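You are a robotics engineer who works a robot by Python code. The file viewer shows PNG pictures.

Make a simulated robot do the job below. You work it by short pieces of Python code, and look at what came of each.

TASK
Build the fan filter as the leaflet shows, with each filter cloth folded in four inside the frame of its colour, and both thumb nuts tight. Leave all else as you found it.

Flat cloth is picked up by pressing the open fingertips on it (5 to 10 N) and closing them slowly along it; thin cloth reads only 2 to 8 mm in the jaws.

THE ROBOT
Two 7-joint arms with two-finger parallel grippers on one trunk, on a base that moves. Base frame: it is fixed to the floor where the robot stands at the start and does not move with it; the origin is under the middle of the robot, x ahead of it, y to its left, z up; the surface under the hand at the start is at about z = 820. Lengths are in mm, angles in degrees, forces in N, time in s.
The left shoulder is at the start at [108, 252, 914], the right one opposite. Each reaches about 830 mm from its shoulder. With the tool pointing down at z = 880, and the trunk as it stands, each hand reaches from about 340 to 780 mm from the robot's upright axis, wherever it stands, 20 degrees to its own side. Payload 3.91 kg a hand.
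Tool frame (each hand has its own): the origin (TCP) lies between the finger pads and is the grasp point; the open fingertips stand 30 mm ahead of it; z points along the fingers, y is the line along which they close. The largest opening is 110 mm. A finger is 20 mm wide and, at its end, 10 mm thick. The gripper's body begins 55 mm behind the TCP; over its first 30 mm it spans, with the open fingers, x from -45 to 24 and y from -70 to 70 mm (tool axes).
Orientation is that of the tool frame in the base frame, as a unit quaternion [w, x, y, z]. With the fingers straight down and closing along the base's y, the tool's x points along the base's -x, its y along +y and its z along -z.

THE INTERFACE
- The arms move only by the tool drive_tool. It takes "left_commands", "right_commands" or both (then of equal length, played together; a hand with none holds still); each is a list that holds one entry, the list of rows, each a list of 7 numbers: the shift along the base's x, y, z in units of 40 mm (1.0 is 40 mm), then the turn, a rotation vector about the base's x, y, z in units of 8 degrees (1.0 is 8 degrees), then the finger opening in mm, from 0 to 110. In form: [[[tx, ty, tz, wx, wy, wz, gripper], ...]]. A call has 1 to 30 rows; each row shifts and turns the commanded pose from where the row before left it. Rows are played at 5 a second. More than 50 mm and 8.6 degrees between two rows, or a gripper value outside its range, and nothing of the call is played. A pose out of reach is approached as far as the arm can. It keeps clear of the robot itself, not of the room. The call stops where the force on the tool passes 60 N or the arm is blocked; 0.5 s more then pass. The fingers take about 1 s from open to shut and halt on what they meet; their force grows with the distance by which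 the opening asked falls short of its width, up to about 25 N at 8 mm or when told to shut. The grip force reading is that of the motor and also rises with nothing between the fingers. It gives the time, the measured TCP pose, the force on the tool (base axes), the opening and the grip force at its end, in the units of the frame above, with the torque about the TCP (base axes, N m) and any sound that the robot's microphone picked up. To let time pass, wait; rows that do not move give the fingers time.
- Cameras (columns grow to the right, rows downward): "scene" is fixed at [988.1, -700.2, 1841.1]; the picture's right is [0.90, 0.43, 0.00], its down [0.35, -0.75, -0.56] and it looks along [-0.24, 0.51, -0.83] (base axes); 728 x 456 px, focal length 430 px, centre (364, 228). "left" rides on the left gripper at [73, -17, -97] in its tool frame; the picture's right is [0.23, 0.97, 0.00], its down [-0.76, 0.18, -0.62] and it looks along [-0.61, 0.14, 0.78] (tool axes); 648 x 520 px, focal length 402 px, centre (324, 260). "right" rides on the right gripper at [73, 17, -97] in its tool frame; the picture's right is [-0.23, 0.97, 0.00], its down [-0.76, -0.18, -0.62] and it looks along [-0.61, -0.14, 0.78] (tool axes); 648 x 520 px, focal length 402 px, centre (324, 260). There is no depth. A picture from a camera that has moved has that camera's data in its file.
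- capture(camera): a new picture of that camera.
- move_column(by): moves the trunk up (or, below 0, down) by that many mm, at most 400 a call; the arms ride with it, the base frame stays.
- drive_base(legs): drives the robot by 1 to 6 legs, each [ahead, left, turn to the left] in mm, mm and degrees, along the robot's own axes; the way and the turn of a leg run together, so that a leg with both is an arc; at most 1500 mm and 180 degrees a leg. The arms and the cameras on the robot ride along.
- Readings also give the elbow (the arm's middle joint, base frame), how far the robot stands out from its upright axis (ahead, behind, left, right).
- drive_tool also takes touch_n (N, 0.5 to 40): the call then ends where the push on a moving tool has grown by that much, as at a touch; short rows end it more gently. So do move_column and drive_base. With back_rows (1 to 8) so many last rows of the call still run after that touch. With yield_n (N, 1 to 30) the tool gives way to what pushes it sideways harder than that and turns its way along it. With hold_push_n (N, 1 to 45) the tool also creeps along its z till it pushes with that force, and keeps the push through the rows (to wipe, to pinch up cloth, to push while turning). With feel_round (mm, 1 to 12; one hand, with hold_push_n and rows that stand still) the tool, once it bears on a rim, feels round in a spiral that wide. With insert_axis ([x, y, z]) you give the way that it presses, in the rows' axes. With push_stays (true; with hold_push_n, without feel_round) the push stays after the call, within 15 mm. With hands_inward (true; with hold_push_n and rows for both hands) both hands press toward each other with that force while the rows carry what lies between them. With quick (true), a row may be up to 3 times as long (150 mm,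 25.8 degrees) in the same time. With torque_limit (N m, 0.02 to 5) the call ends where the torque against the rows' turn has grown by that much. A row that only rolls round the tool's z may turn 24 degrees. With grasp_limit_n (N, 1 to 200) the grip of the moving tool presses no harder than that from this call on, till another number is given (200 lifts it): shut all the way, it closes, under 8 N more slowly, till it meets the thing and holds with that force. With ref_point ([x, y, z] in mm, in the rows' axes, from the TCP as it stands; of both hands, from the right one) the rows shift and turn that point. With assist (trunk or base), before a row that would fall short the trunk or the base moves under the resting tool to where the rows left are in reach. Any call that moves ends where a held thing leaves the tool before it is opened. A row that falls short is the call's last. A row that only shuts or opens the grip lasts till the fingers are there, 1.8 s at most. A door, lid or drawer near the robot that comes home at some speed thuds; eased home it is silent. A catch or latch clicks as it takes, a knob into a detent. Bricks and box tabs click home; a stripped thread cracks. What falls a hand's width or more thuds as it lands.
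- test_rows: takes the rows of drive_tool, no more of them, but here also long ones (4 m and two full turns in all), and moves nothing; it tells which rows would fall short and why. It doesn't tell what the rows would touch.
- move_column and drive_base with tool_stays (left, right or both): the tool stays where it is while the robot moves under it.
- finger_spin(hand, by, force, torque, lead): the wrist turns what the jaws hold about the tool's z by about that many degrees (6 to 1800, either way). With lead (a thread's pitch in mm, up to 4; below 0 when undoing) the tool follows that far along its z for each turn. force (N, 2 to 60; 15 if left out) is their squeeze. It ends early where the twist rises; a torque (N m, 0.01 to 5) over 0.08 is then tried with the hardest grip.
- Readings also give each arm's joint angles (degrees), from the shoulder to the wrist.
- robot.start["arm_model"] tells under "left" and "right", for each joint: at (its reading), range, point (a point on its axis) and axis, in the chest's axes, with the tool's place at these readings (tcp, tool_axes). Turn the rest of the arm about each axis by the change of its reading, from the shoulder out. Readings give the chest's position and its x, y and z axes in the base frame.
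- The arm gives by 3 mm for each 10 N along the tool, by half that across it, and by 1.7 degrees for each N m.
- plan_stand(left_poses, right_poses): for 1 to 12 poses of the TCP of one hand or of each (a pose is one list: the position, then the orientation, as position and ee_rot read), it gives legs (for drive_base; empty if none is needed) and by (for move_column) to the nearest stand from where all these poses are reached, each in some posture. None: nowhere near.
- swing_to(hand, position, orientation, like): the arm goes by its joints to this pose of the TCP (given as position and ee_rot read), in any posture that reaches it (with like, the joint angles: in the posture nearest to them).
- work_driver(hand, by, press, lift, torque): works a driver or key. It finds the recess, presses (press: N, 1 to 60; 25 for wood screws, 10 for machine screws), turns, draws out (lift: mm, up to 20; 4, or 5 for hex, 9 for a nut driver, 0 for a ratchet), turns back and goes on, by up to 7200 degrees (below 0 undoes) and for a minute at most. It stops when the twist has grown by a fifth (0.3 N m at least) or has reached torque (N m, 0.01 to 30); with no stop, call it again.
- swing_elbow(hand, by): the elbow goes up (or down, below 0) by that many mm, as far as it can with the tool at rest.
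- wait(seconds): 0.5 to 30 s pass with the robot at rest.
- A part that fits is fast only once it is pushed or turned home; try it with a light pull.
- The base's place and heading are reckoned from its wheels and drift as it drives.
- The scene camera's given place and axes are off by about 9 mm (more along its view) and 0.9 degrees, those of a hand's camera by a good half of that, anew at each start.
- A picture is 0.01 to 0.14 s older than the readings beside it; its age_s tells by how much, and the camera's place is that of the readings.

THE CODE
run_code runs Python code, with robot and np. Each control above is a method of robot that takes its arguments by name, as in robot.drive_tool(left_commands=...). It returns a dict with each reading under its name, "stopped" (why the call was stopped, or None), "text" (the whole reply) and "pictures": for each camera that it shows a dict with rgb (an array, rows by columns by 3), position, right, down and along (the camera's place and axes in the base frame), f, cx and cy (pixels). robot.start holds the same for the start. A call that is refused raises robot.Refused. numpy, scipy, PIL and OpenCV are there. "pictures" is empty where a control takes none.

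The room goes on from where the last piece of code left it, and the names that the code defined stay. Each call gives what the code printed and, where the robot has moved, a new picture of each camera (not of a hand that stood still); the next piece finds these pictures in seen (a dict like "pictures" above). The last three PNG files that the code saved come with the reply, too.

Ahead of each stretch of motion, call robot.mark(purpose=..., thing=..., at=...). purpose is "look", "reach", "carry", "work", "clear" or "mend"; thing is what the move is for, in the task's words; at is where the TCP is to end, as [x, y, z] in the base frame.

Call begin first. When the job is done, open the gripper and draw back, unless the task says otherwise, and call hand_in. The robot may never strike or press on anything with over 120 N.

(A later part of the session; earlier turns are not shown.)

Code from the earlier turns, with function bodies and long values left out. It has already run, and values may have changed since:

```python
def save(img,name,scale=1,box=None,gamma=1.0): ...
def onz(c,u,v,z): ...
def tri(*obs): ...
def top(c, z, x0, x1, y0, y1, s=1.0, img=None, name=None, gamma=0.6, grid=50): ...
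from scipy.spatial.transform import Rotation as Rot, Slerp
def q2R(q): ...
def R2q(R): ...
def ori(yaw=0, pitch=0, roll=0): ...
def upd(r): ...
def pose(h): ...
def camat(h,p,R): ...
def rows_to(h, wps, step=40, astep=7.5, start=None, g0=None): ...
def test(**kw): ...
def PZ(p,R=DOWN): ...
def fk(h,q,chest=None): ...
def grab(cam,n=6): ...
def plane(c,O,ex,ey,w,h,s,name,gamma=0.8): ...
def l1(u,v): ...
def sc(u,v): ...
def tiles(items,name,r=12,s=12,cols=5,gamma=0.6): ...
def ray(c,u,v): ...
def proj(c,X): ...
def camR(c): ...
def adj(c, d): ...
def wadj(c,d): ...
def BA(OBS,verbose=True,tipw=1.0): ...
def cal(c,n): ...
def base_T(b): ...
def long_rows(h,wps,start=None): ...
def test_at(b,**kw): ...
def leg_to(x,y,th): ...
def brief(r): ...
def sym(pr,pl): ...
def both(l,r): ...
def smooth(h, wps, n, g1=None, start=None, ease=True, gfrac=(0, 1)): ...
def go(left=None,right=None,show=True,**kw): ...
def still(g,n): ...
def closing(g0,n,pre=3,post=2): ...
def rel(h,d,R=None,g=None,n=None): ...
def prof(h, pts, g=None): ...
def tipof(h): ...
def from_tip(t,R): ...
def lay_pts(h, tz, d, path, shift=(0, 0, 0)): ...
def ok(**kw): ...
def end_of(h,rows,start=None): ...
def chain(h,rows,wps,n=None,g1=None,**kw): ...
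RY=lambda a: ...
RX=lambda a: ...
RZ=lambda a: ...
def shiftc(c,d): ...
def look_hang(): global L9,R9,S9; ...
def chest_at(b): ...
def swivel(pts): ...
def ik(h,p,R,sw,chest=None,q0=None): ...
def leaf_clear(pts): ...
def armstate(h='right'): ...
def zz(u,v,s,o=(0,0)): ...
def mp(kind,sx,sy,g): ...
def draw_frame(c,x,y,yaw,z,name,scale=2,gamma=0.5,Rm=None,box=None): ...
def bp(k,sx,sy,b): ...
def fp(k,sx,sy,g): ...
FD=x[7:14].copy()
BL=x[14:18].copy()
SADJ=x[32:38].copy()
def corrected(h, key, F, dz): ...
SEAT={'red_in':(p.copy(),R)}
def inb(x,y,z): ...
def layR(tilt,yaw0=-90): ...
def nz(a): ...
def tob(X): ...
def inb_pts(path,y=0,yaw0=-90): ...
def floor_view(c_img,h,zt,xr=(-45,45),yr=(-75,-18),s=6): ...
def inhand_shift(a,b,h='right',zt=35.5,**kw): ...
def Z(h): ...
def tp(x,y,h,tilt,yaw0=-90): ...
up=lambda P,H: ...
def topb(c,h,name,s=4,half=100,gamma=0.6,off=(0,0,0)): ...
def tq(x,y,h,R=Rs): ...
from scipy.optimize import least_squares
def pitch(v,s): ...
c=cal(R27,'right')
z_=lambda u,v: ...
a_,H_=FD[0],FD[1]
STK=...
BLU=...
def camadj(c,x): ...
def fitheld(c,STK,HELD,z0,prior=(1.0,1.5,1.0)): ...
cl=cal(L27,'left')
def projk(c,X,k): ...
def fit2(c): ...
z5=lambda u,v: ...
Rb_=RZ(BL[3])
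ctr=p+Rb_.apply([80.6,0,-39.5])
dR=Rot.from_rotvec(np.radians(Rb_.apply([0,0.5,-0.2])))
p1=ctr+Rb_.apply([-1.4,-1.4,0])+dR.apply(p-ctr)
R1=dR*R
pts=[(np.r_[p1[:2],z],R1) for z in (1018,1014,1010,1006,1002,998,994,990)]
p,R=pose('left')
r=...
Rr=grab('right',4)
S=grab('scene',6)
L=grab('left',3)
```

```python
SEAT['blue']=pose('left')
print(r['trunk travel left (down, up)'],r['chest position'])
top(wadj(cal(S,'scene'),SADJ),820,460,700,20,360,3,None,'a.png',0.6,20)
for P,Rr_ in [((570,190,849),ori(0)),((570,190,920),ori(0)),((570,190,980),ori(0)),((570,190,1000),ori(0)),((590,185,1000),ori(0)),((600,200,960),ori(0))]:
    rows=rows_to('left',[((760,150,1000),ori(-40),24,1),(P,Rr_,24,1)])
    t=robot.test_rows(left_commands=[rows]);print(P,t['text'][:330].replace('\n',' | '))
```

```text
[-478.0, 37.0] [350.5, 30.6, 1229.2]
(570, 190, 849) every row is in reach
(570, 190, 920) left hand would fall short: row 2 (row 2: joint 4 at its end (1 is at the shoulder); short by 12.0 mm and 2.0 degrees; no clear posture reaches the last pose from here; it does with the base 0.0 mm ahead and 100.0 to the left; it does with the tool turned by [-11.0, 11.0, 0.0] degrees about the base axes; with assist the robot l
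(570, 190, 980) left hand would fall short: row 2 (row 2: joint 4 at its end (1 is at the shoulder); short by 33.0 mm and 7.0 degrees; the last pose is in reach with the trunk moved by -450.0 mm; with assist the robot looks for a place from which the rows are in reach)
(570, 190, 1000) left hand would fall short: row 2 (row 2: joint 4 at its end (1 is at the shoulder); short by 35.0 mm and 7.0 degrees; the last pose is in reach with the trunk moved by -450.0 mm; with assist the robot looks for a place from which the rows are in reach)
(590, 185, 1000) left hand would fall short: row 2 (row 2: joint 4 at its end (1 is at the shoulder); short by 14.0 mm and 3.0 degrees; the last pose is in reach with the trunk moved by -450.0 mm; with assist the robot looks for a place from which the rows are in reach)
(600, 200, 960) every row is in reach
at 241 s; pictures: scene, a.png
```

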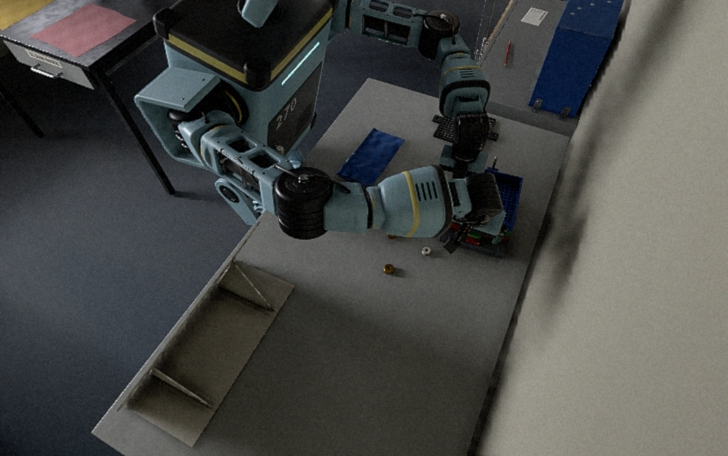

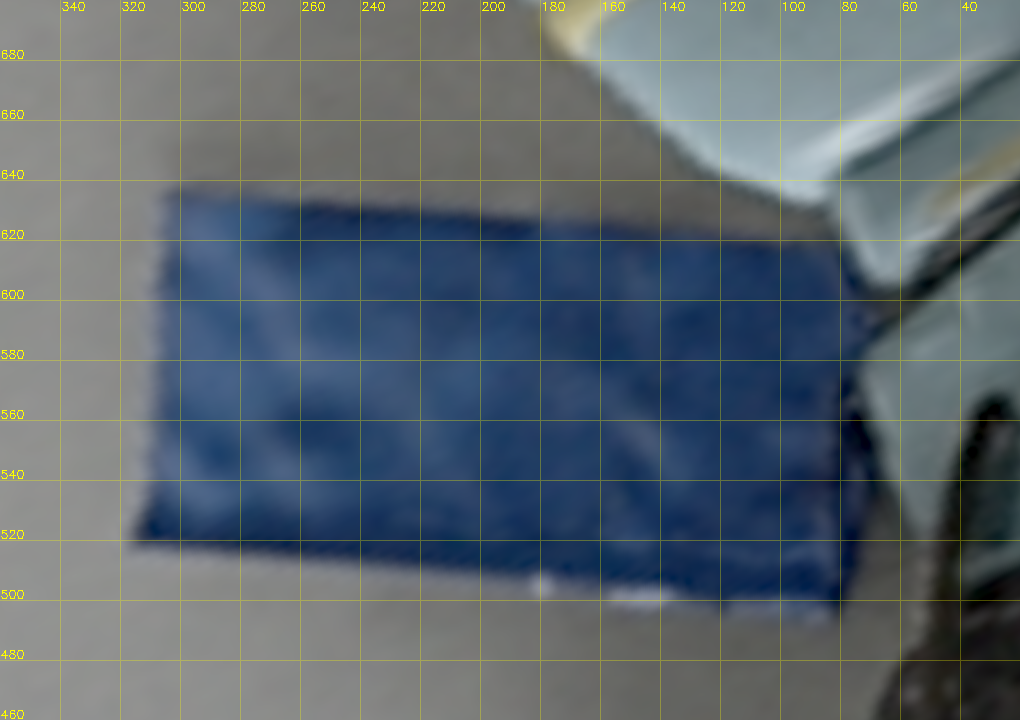

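```python
p,R=pose('left')
ll=prof('left',[(p,R,14),(p+[0,0,3],R,20),(p+[0,0,16],R,24),(p+[0,0,36],R,24)])
RB=ori(-185)
ll=chain('left',ll,[((850,100,1020),ori(-95)),((730,180,1000),ori(-150)),((640,192,965),RB),((622,192,945),RB)],17,50)
ext=rows_to('left',[((595,192,905),RB,50,1),((572,192,875),RB,50,1),((568,192,849),RB,50,1),((574,192,881),RB,50,1),((592,192,905),RB,50,1),((612,190,955),RB,50,1),((625,186,1000),RB,50,1)],start=end_of('left',ll),g0=50)
print(len(ll),max(np.linalg.norm(x[3:6])*8 for x in ll))
if ok(left=ll+ext):
    robot.mark(purpose='reach',thing='blue filter cloth',at=[568,192,849])
    r=go(left=ll)
    L=grab('left',5);Rr=grab('right',4);L28=L
    save(L['rgb'],'a.png',1.8,None,0.6)
    top(cal(L,'left'),820,470,690,30,350,3,None,'b.png',0.6,20)
    save(Rr['rgb'],'c.png',3.5,(180,90,490,380),0.6)
```

```text
21 6.43630672430401
t 246.0 stopped: None
left [621.3, 192.3, 944.8] ypr [175.2  -0.    0. ] F [0.7, -1.3, 0.2] T [0.19, 0.11, 0.01] w 49.9 0.0 el [625.0, 496.0, 1186.9] q [99, 45, -104, 139, 73, -82, -89]
right [947.6, -108.6, 1049.0] ypr [90.1 19.7  0.3] F [-0.4, -0.1, -0.3] T [0.04, -0.04, -0.01] w 110.0 0.0 el [684.0, -330.0, 1255.1] q [113, 24, -103, 61, 117, -73, -57]
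["left joints allow a turn about the tool's z of: [90.0, -270.0]"]
at 246 s; pictures: scene, left, a.png, b.png, c.png
```

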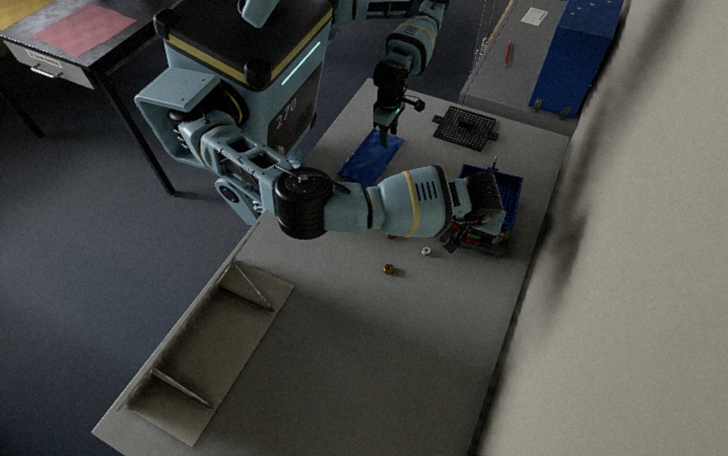

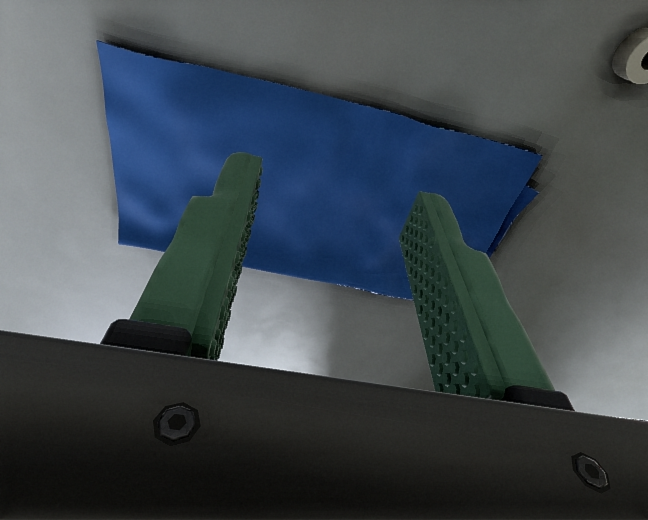

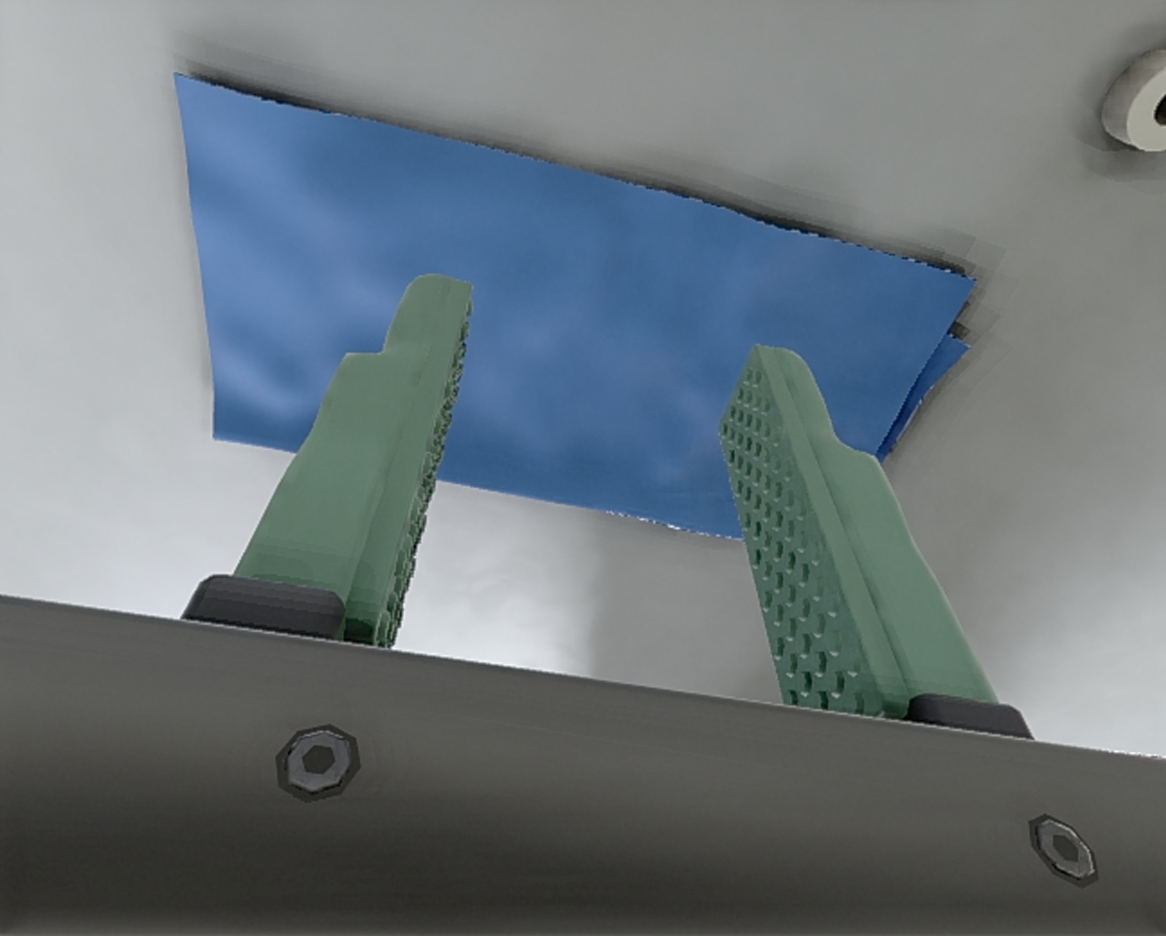

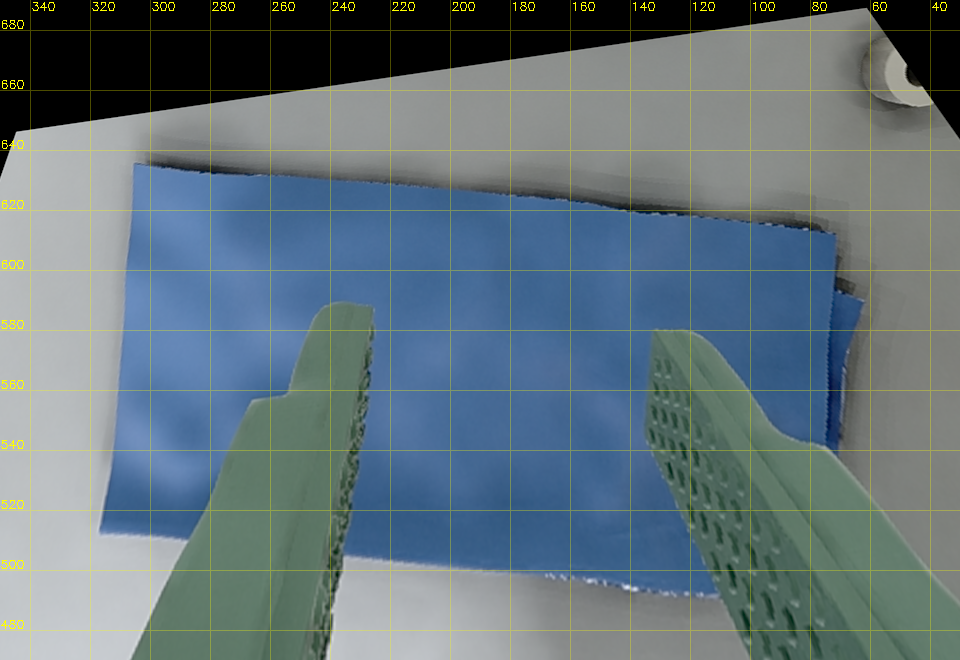

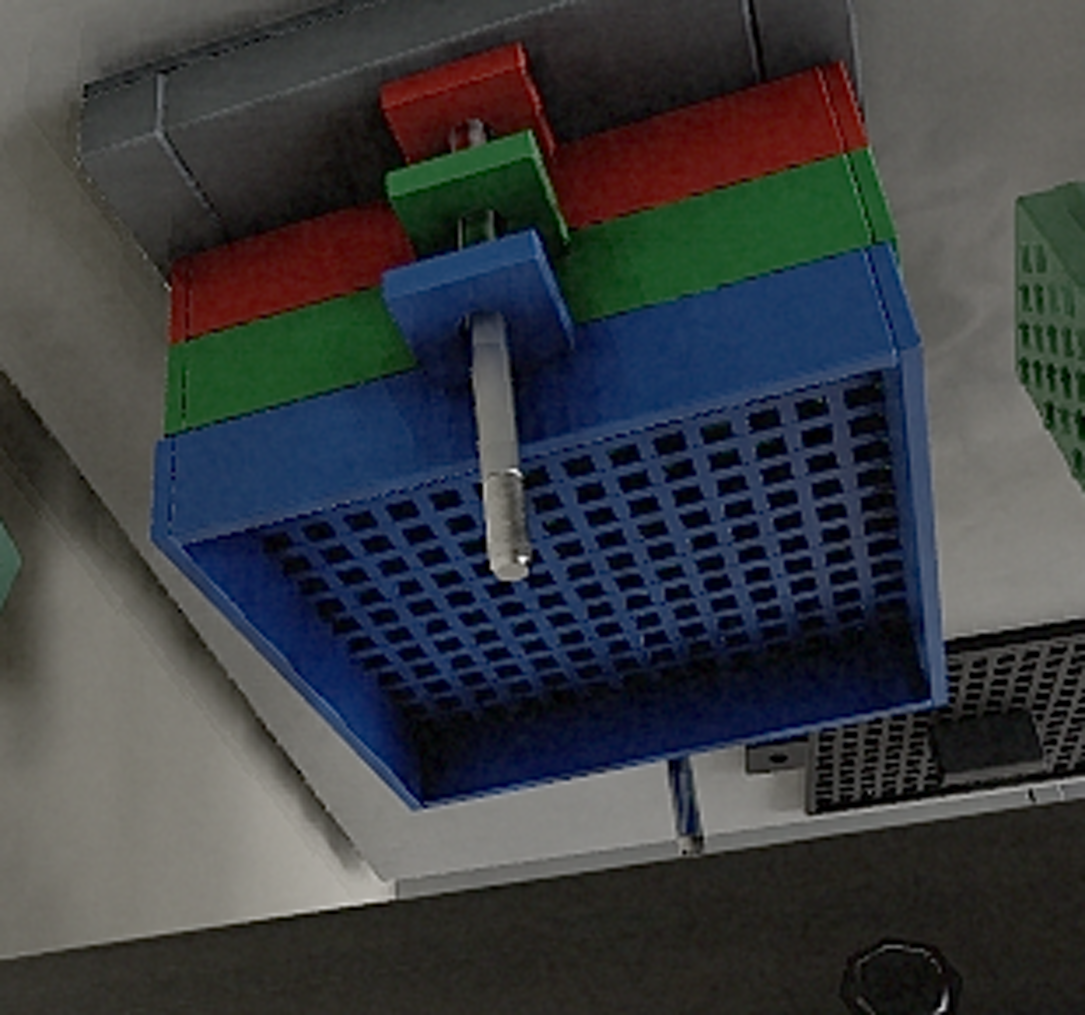

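```python
ll=prof('left',[((612,191.5,930),RB),((592,191,905),RB),((573,190,878),RB),((564,190,862),RB),((562,190,855),RB)],50)
if ok(left=ll):
    r=go(left=ll,show=False)
    r=go(left=closing(50,10,3,2),hold_push_n=8)
    L=grab('left',3);S=grab('scene',4)
    save(L['rgb'],'a.png',1.6,None,0.6);save(S['rgb'],'b.png',8,(320,100,440,200),0.6)
```

```text
t 250.9 stopped: None
left [562.4, 189.1, 851.3] ypr [174.7  -0.    0.1] F [1.0, -1.6, 4.4] T [0.09, 0.11, 0.01] w 8.5 21.8 el [615.1, 484.2, 1117.1] q [85, 42, -114, 139, 51, -79, -81]
right [947.3, -108.9, 1048.7] ypr [90.1 19.7  0.3] F [-0.3, 0.2, 0.0] T [-0.01, -0.03, -0.01] w 110.0 0.1 el [683.9, -330.0, 1254.0] q [113, 24, -103, 61, 117, -73, -57]
['left_mean force: [0.75, -1.0, 7.08]', 'right_mean force: [-0.24, 0.19, -0.02]', "left joints allow a turn about the tool's z of: [110.0, -290.0]"]
at 251 s; pictures: scene, left, a.png, b.png
```

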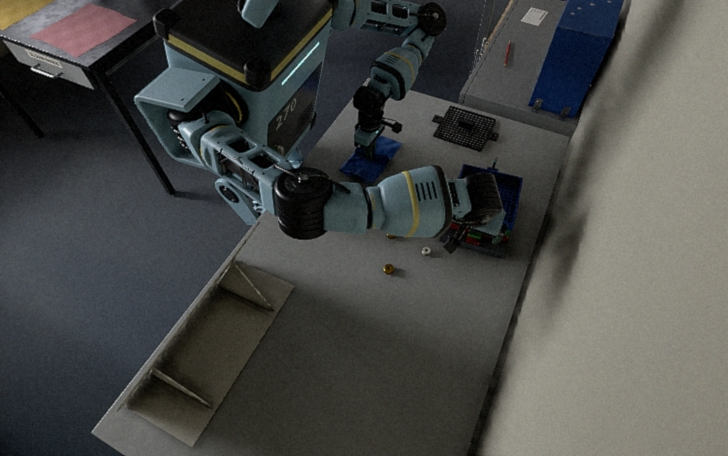

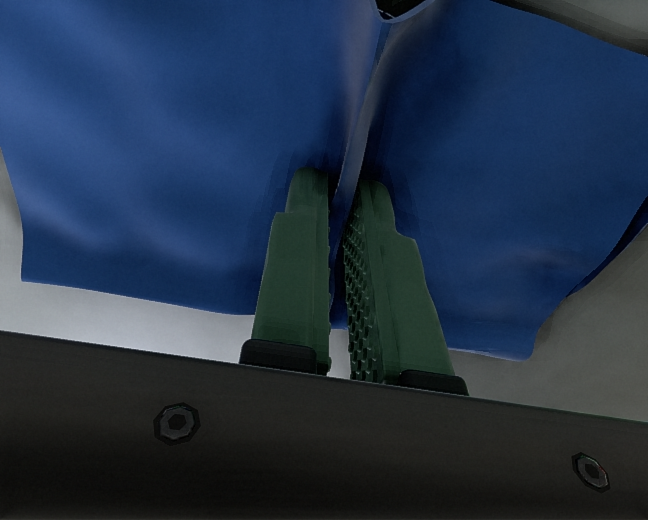

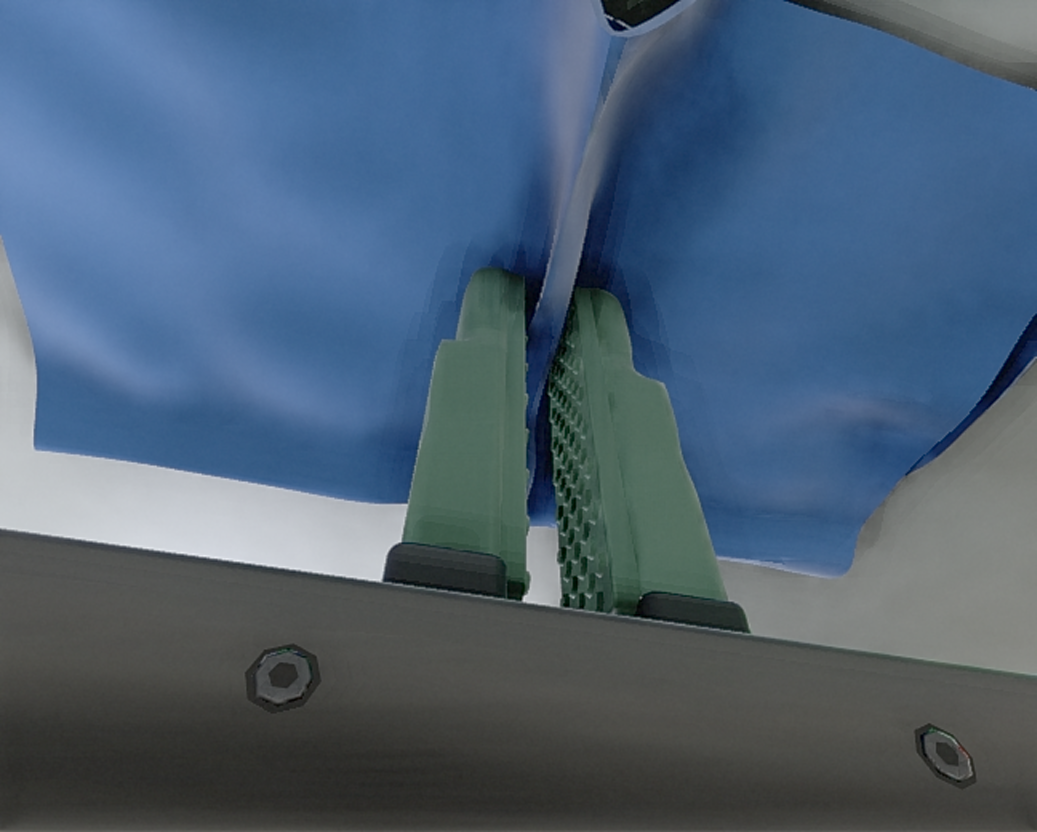

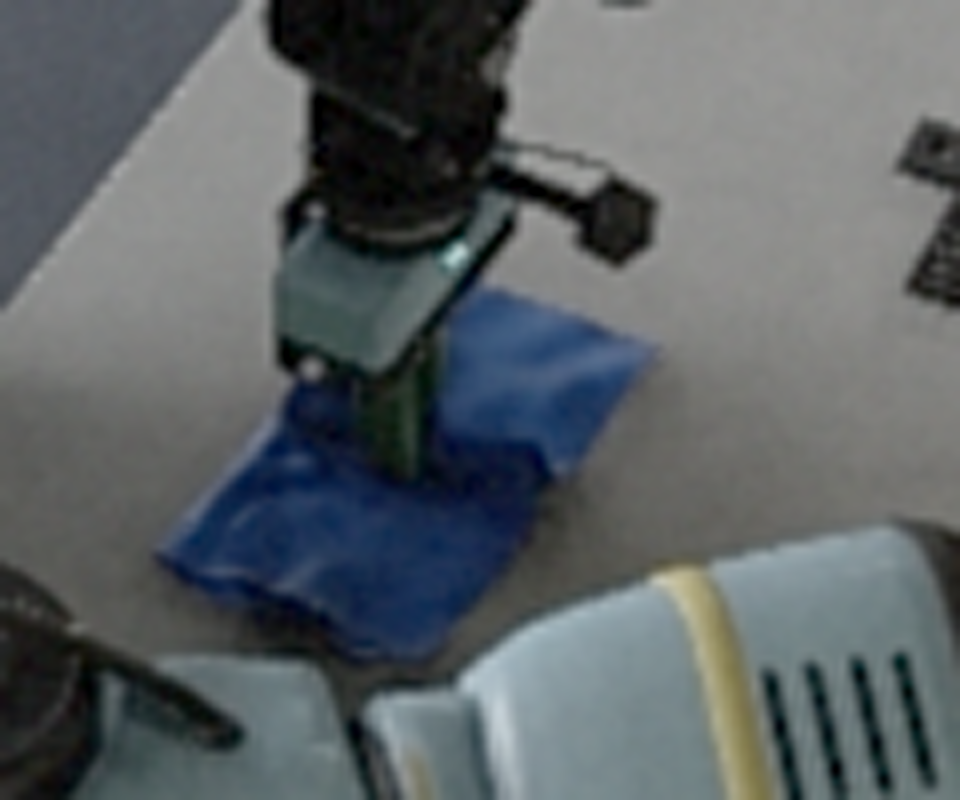

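```python
p,R=pose('left')
ll=prof('left',[(p+[x,-x*0.087,z],R) for x,z in zip((0,3,13,29,43,53,60,64,66),(4,14,32,56,82,106,128,144,150))],0)
if ok(left=ll):
    robot.mark(purpose='work',thing='blue filter cloth (second fold)',at=list(map(float,p+[66,-6,150])))
    r=go(left=ll)
    L=grab('left',3);Rr=grab('right',3);S=grab('scene',6)
    save(L['rgb'],'a.png',1.6,None,0.6);save(S['rgb'],'b.png',9,(330,90,440,190),0.55)
    save(Rr['rgb'],'c.png',5,(520,170,648,330),0.6)
```

```text
t 253.2 stopped: None
left [628.6, 183.4, 998.4] ypr [174.7   0.   -0.2] F [0.2, -1.1, 0.3] T [0.16, 0.01, 0.0] w 7.7 20.6 el [632.2, 491.3, 1211.0] q [104, 44, -96, 140, 84, -87, -89]
right [947.6, -108.6, 1048.6] ypr [90.1 19.7  0.3] F [-0.3, -0.1, 0.1] T [0.01, -0.03, -0.01] w 110.0 0.0 el [684.0, -329.8, 1254.9] q [113, 24, -103, 61, 117, -73, -57]
["left joints allow a turn about the tool's z of: [80.0, -260.0]"]
at 256 s; pictures: scene, left, a.png, b.png, c.png
```

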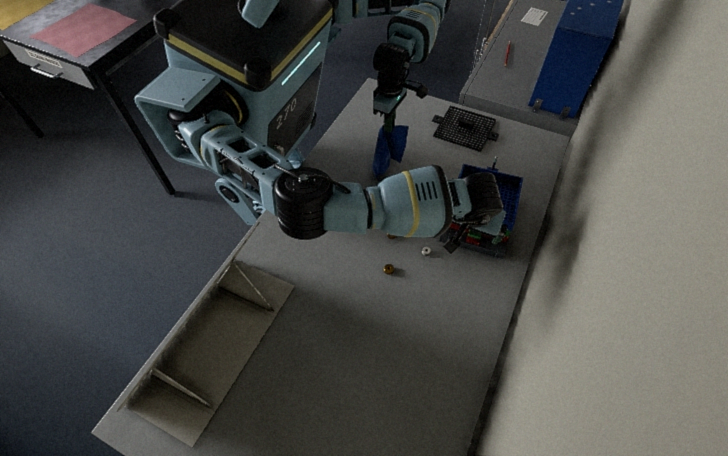

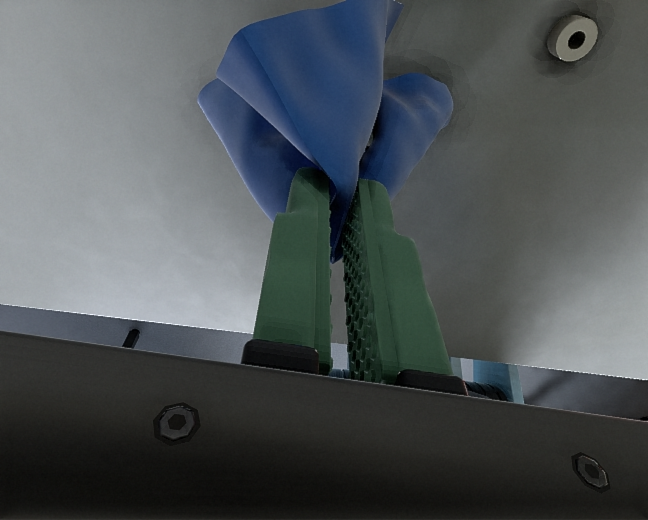

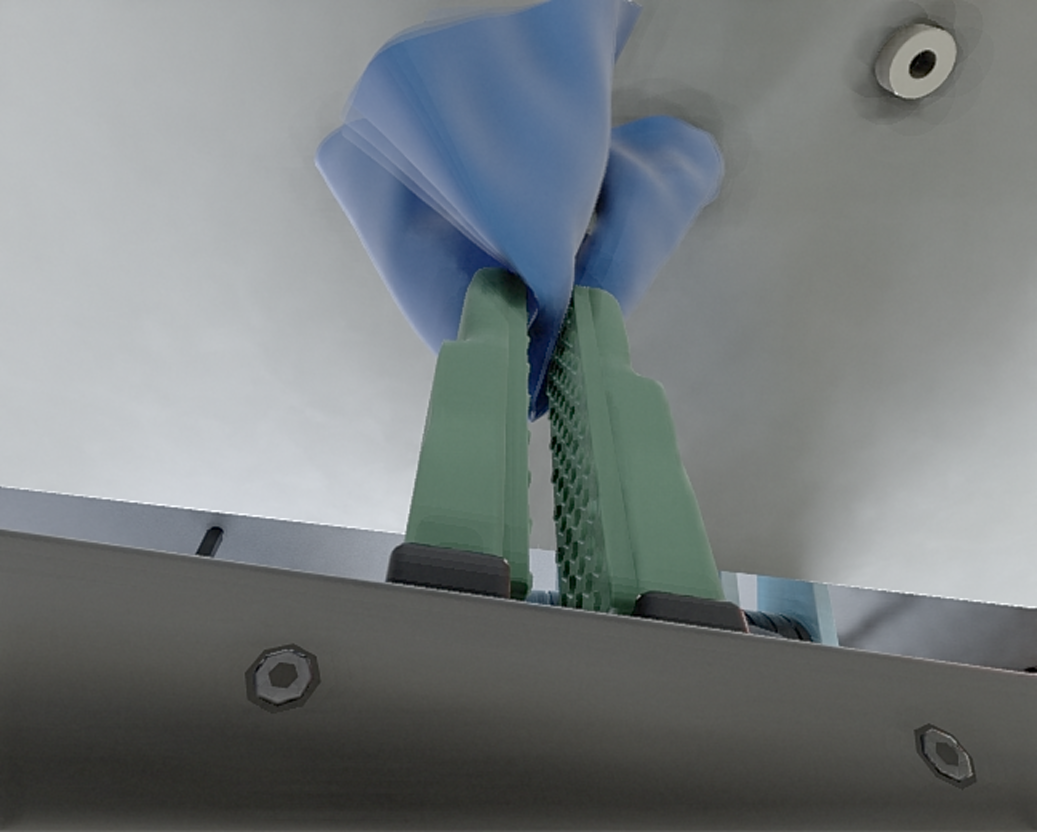

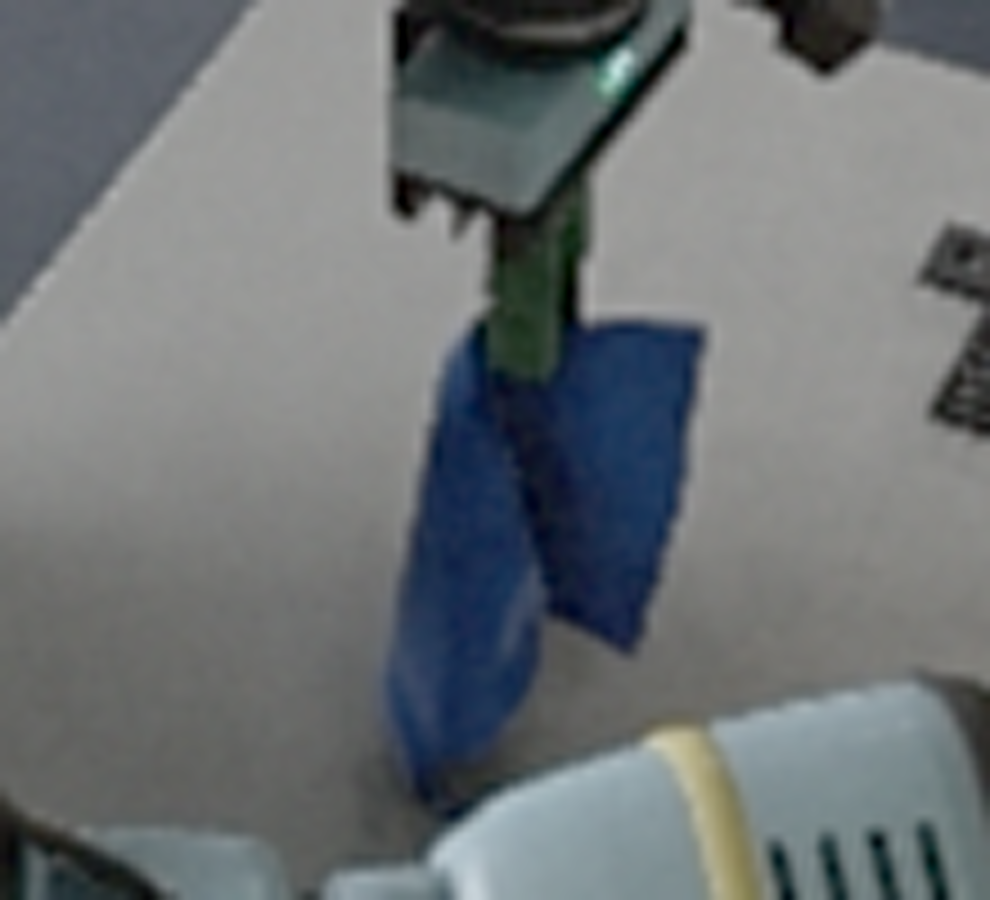

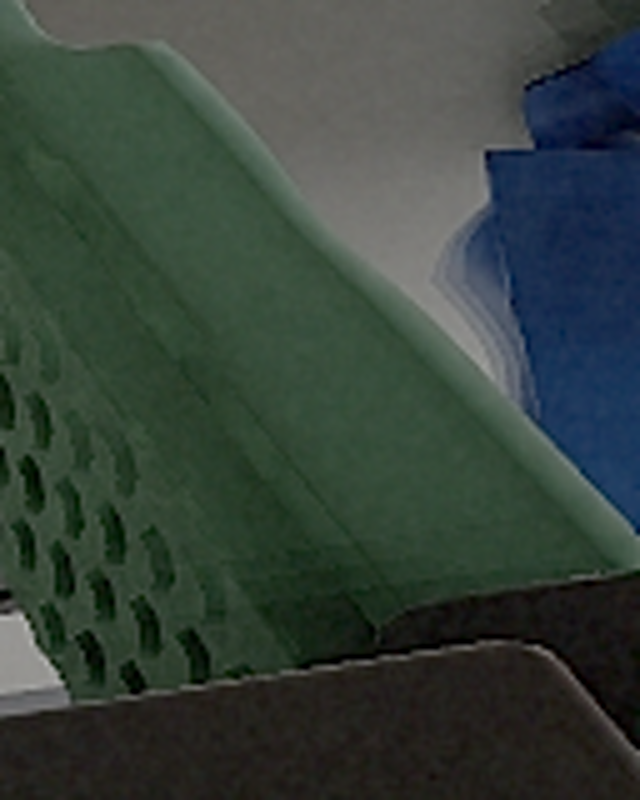

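```python
L=grab('left',3);Rr=grab('right',4);S=grab('scene',8);L29,R29,S29=L,Rr,S
save(L['rgb'],'a.png',3,(170,0,500,290),0.55);save(S['rgb'],'b.png',11,(350,105,430,195),0.45)
save(Rr['rgb'],'c.png',6,(560,140,648,320),0.5)
cs=wadj(cal(S,'scene'),SADJ);tp_=tipof('left');print(tp_)
for dz in(0,-50,-100,-150): print(dz,(proj(cs,tp_+[0,0,dz])-[350,105]+.5)*11)
```

```text
[628.60551933 183.5198655  968.40023997]
0 [438.02199844 256.74469184]
-50 [433.47596193 396.54027378]
-100 [429.21099648 527.69261411]
-150 [425.20181677 650.97926356]
at 256 s; pictures: a.png, b.png, c.png
```

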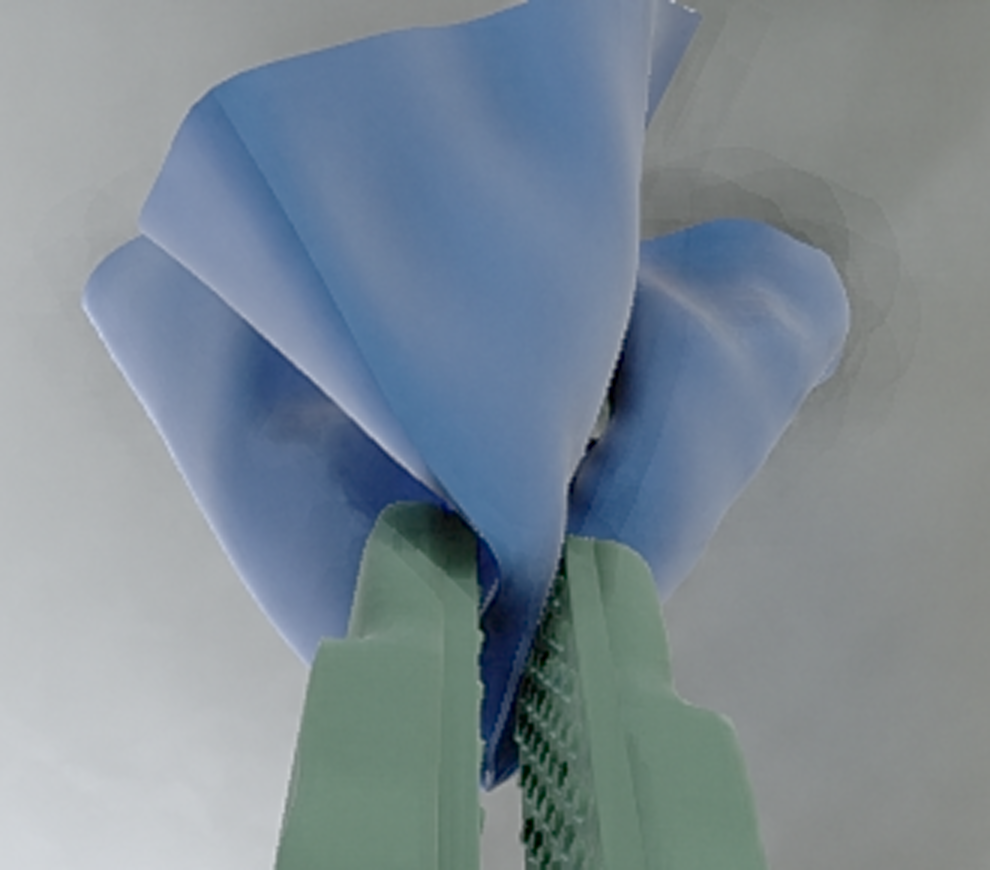

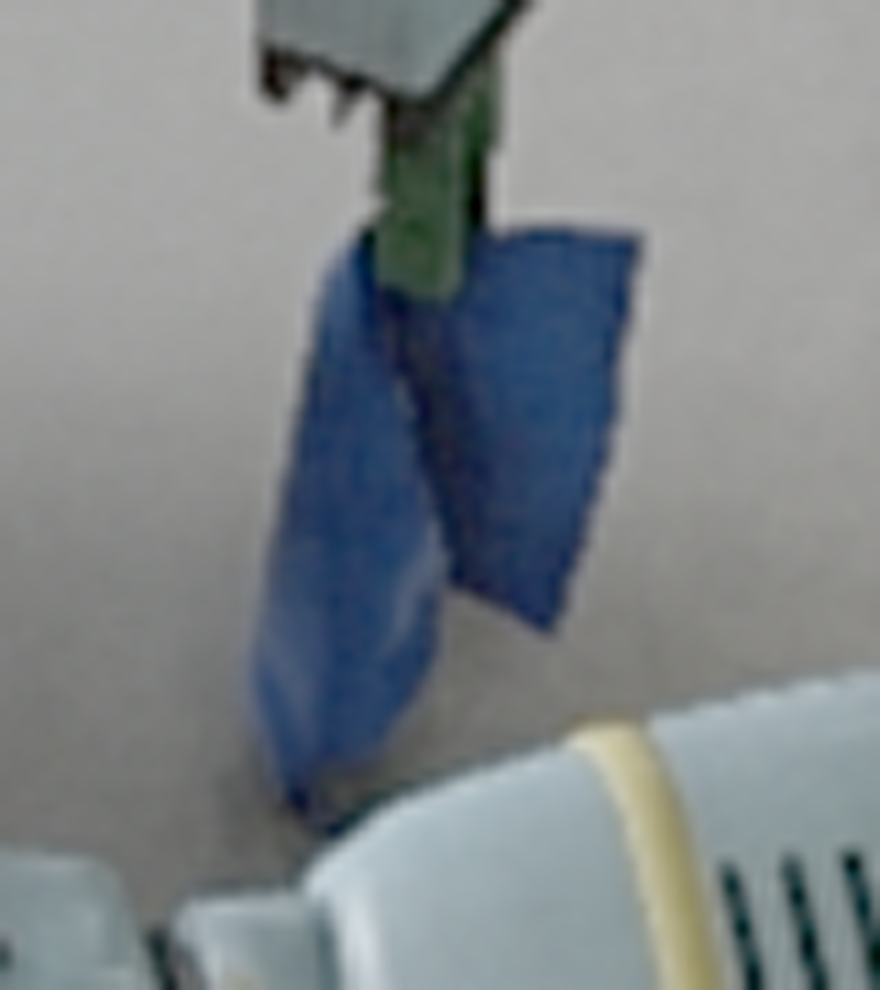

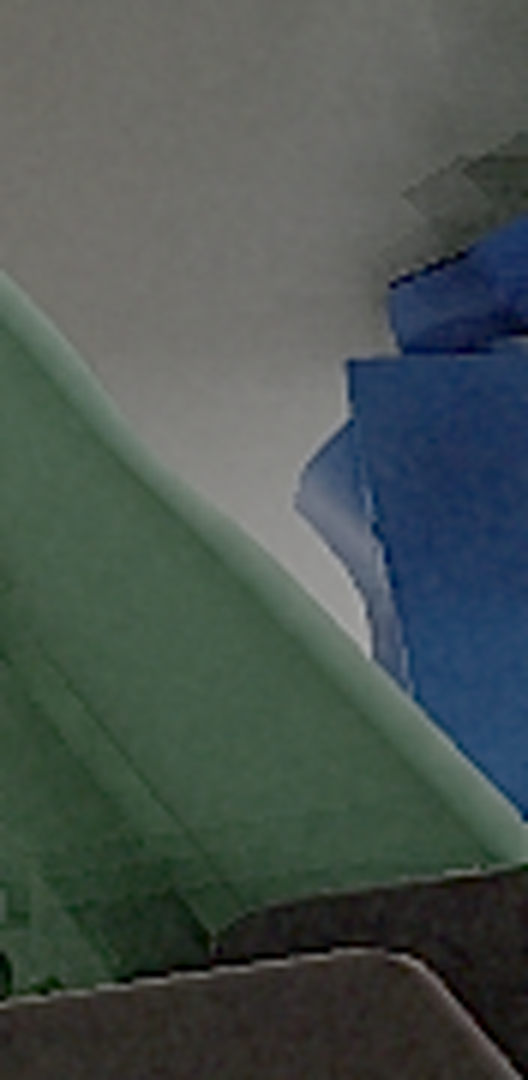

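```python
cl=cal(L29,'left');cr=dict(cal(R29,'right'));cr['position']=np.array(cr['position'])-[4,0,5]
zs=lambda u,v:zz(u,v,11,(350,105));zr=lambda u,v:zz(u,v,6,(560,140));zl=lambda u,v:zz(u,v,3,(170,0))
print('A1',tri((cs,*zs(552,632)),(cr,*zr(349,361)),(cl,*zl(701,13))))
print('A1',tri((cs,*zs(552,632)),(cl,*zl(701,13))))
for q in[(215,90),(140,225),(85,295),(250,68)]:
    print('A2?',q,tri((cr,*zr(297,500)),(cl,*zl(*q))))
for q in[(848,310),(740,220),(815,385)]:
    print('lobe R',q,tri((cs,*zs(300,800)),(cl,*zl(*q))),tri((cr,*zr(390,290)),(cl,*zl(*q))))
print('ridge end',[onz(cs,*zs(640,235),z).round() for z in(950,965,980)])
for z in (825,860,900): print(z,[onz(cl,*zl(*q),z).round() for q in[(215,90),(140,225),(85,295),(520,5),(848,310),(740,220)]])
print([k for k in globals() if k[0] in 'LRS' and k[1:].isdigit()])
```

```text
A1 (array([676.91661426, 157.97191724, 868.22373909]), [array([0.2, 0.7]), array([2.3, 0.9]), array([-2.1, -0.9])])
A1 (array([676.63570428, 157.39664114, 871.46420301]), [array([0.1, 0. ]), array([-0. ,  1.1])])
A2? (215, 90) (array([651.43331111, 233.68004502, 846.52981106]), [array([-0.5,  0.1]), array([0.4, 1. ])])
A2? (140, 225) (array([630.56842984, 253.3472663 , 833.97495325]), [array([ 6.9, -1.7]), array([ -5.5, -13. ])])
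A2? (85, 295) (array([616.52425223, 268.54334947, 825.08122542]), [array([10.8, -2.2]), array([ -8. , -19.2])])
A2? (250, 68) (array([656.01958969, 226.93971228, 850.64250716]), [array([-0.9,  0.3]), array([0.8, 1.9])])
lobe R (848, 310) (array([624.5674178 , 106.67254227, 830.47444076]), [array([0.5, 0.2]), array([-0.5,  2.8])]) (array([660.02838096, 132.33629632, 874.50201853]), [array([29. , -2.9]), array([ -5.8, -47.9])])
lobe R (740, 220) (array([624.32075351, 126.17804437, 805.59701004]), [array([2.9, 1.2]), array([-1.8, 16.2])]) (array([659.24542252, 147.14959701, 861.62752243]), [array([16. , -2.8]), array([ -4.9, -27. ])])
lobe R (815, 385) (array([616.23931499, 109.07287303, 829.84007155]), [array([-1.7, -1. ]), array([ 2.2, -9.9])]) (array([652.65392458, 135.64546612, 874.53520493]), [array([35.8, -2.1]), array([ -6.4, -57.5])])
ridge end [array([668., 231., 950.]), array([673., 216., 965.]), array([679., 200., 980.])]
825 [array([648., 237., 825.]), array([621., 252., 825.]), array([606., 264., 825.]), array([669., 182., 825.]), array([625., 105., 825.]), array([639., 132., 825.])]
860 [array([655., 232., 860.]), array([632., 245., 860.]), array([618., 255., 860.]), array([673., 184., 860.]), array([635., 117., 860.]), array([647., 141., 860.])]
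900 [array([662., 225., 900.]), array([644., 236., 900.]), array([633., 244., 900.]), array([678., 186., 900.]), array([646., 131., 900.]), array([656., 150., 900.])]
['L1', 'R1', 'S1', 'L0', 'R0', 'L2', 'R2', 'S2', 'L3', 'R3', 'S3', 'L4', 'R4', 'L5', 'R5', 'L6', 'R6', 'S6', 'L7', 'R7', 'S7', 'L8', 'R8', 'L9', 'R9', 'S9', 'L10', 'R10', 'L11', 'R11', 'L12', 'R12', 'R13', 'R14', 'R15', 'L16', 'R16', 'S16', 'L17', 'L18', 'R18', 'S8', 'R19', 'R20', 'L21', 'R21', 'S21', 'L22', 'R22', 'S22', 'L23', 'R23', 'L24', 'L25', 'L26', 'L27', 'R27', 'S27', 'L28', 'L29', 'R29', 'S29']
at 256 s; pictures: none, as the robot has not moved
```

```python
p,R=pose('left')
def Zh(h): return 847.5+h
ll=prof('left',[((x,y,Zh(h)),R) for x,y,h in [(636,186,149),(650,193,146),(666,202,142),(682,211,136),(693,216,129),(698,213,121),(701,204,113),(703,195,106),(704,190,102)]],0)
rr=smooth('right',[((850,-90,1050),RX(16)*ori(90)),((735,-15,995),RX(12)*ori(90))],9,110)
b=both(ll,rr)
if ok(**b):
    robot.mark(purpose='mend',thing='blue filter cloth (spread it again)',at=[704,190,950])
    r=go(**b)
    L=grab('left',3);Rr=grab('right',3);S=grab('scene',6)
    save(L['rgb'],'a.png',1.6,None,0.55);save(S['rgb'],'b.png',9,(345,105,455,205),0.5)
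    save(Rr['rgb'],'c.png',1.8,(0,0,648,420),0.55)
```

```text
t 258.1 stopped: None
left [704.3, 190.5, 950.1] ypr [174.7   0.   -0.2] F [0.5, -1.1, 0.5] T [0.15, 0.08, 0.03] w 7.7 20.6 el [634.1, 485.8, 1192.0] q [100, 43, -100, 124, 79, -81, -103]
right [734.4, -15.0, 994.5] ypr [89.8 12.3  0. ] F [0.2, 0.0, 0.1] T [0.01, 0.03, 0.01] w 110.0 0.1 el [676.0, -339.1, 1288.0] q [120, 25, -114, 113, 97, -57, -6]
["left joints allow a turn about the tool's z of: [70.0, -280.0]", "right joints allow a turn about the tool's z of: [200.0, -160.0]"]
at 259 s; pictures: scene, right, left, a.png, b.png, c.png
```

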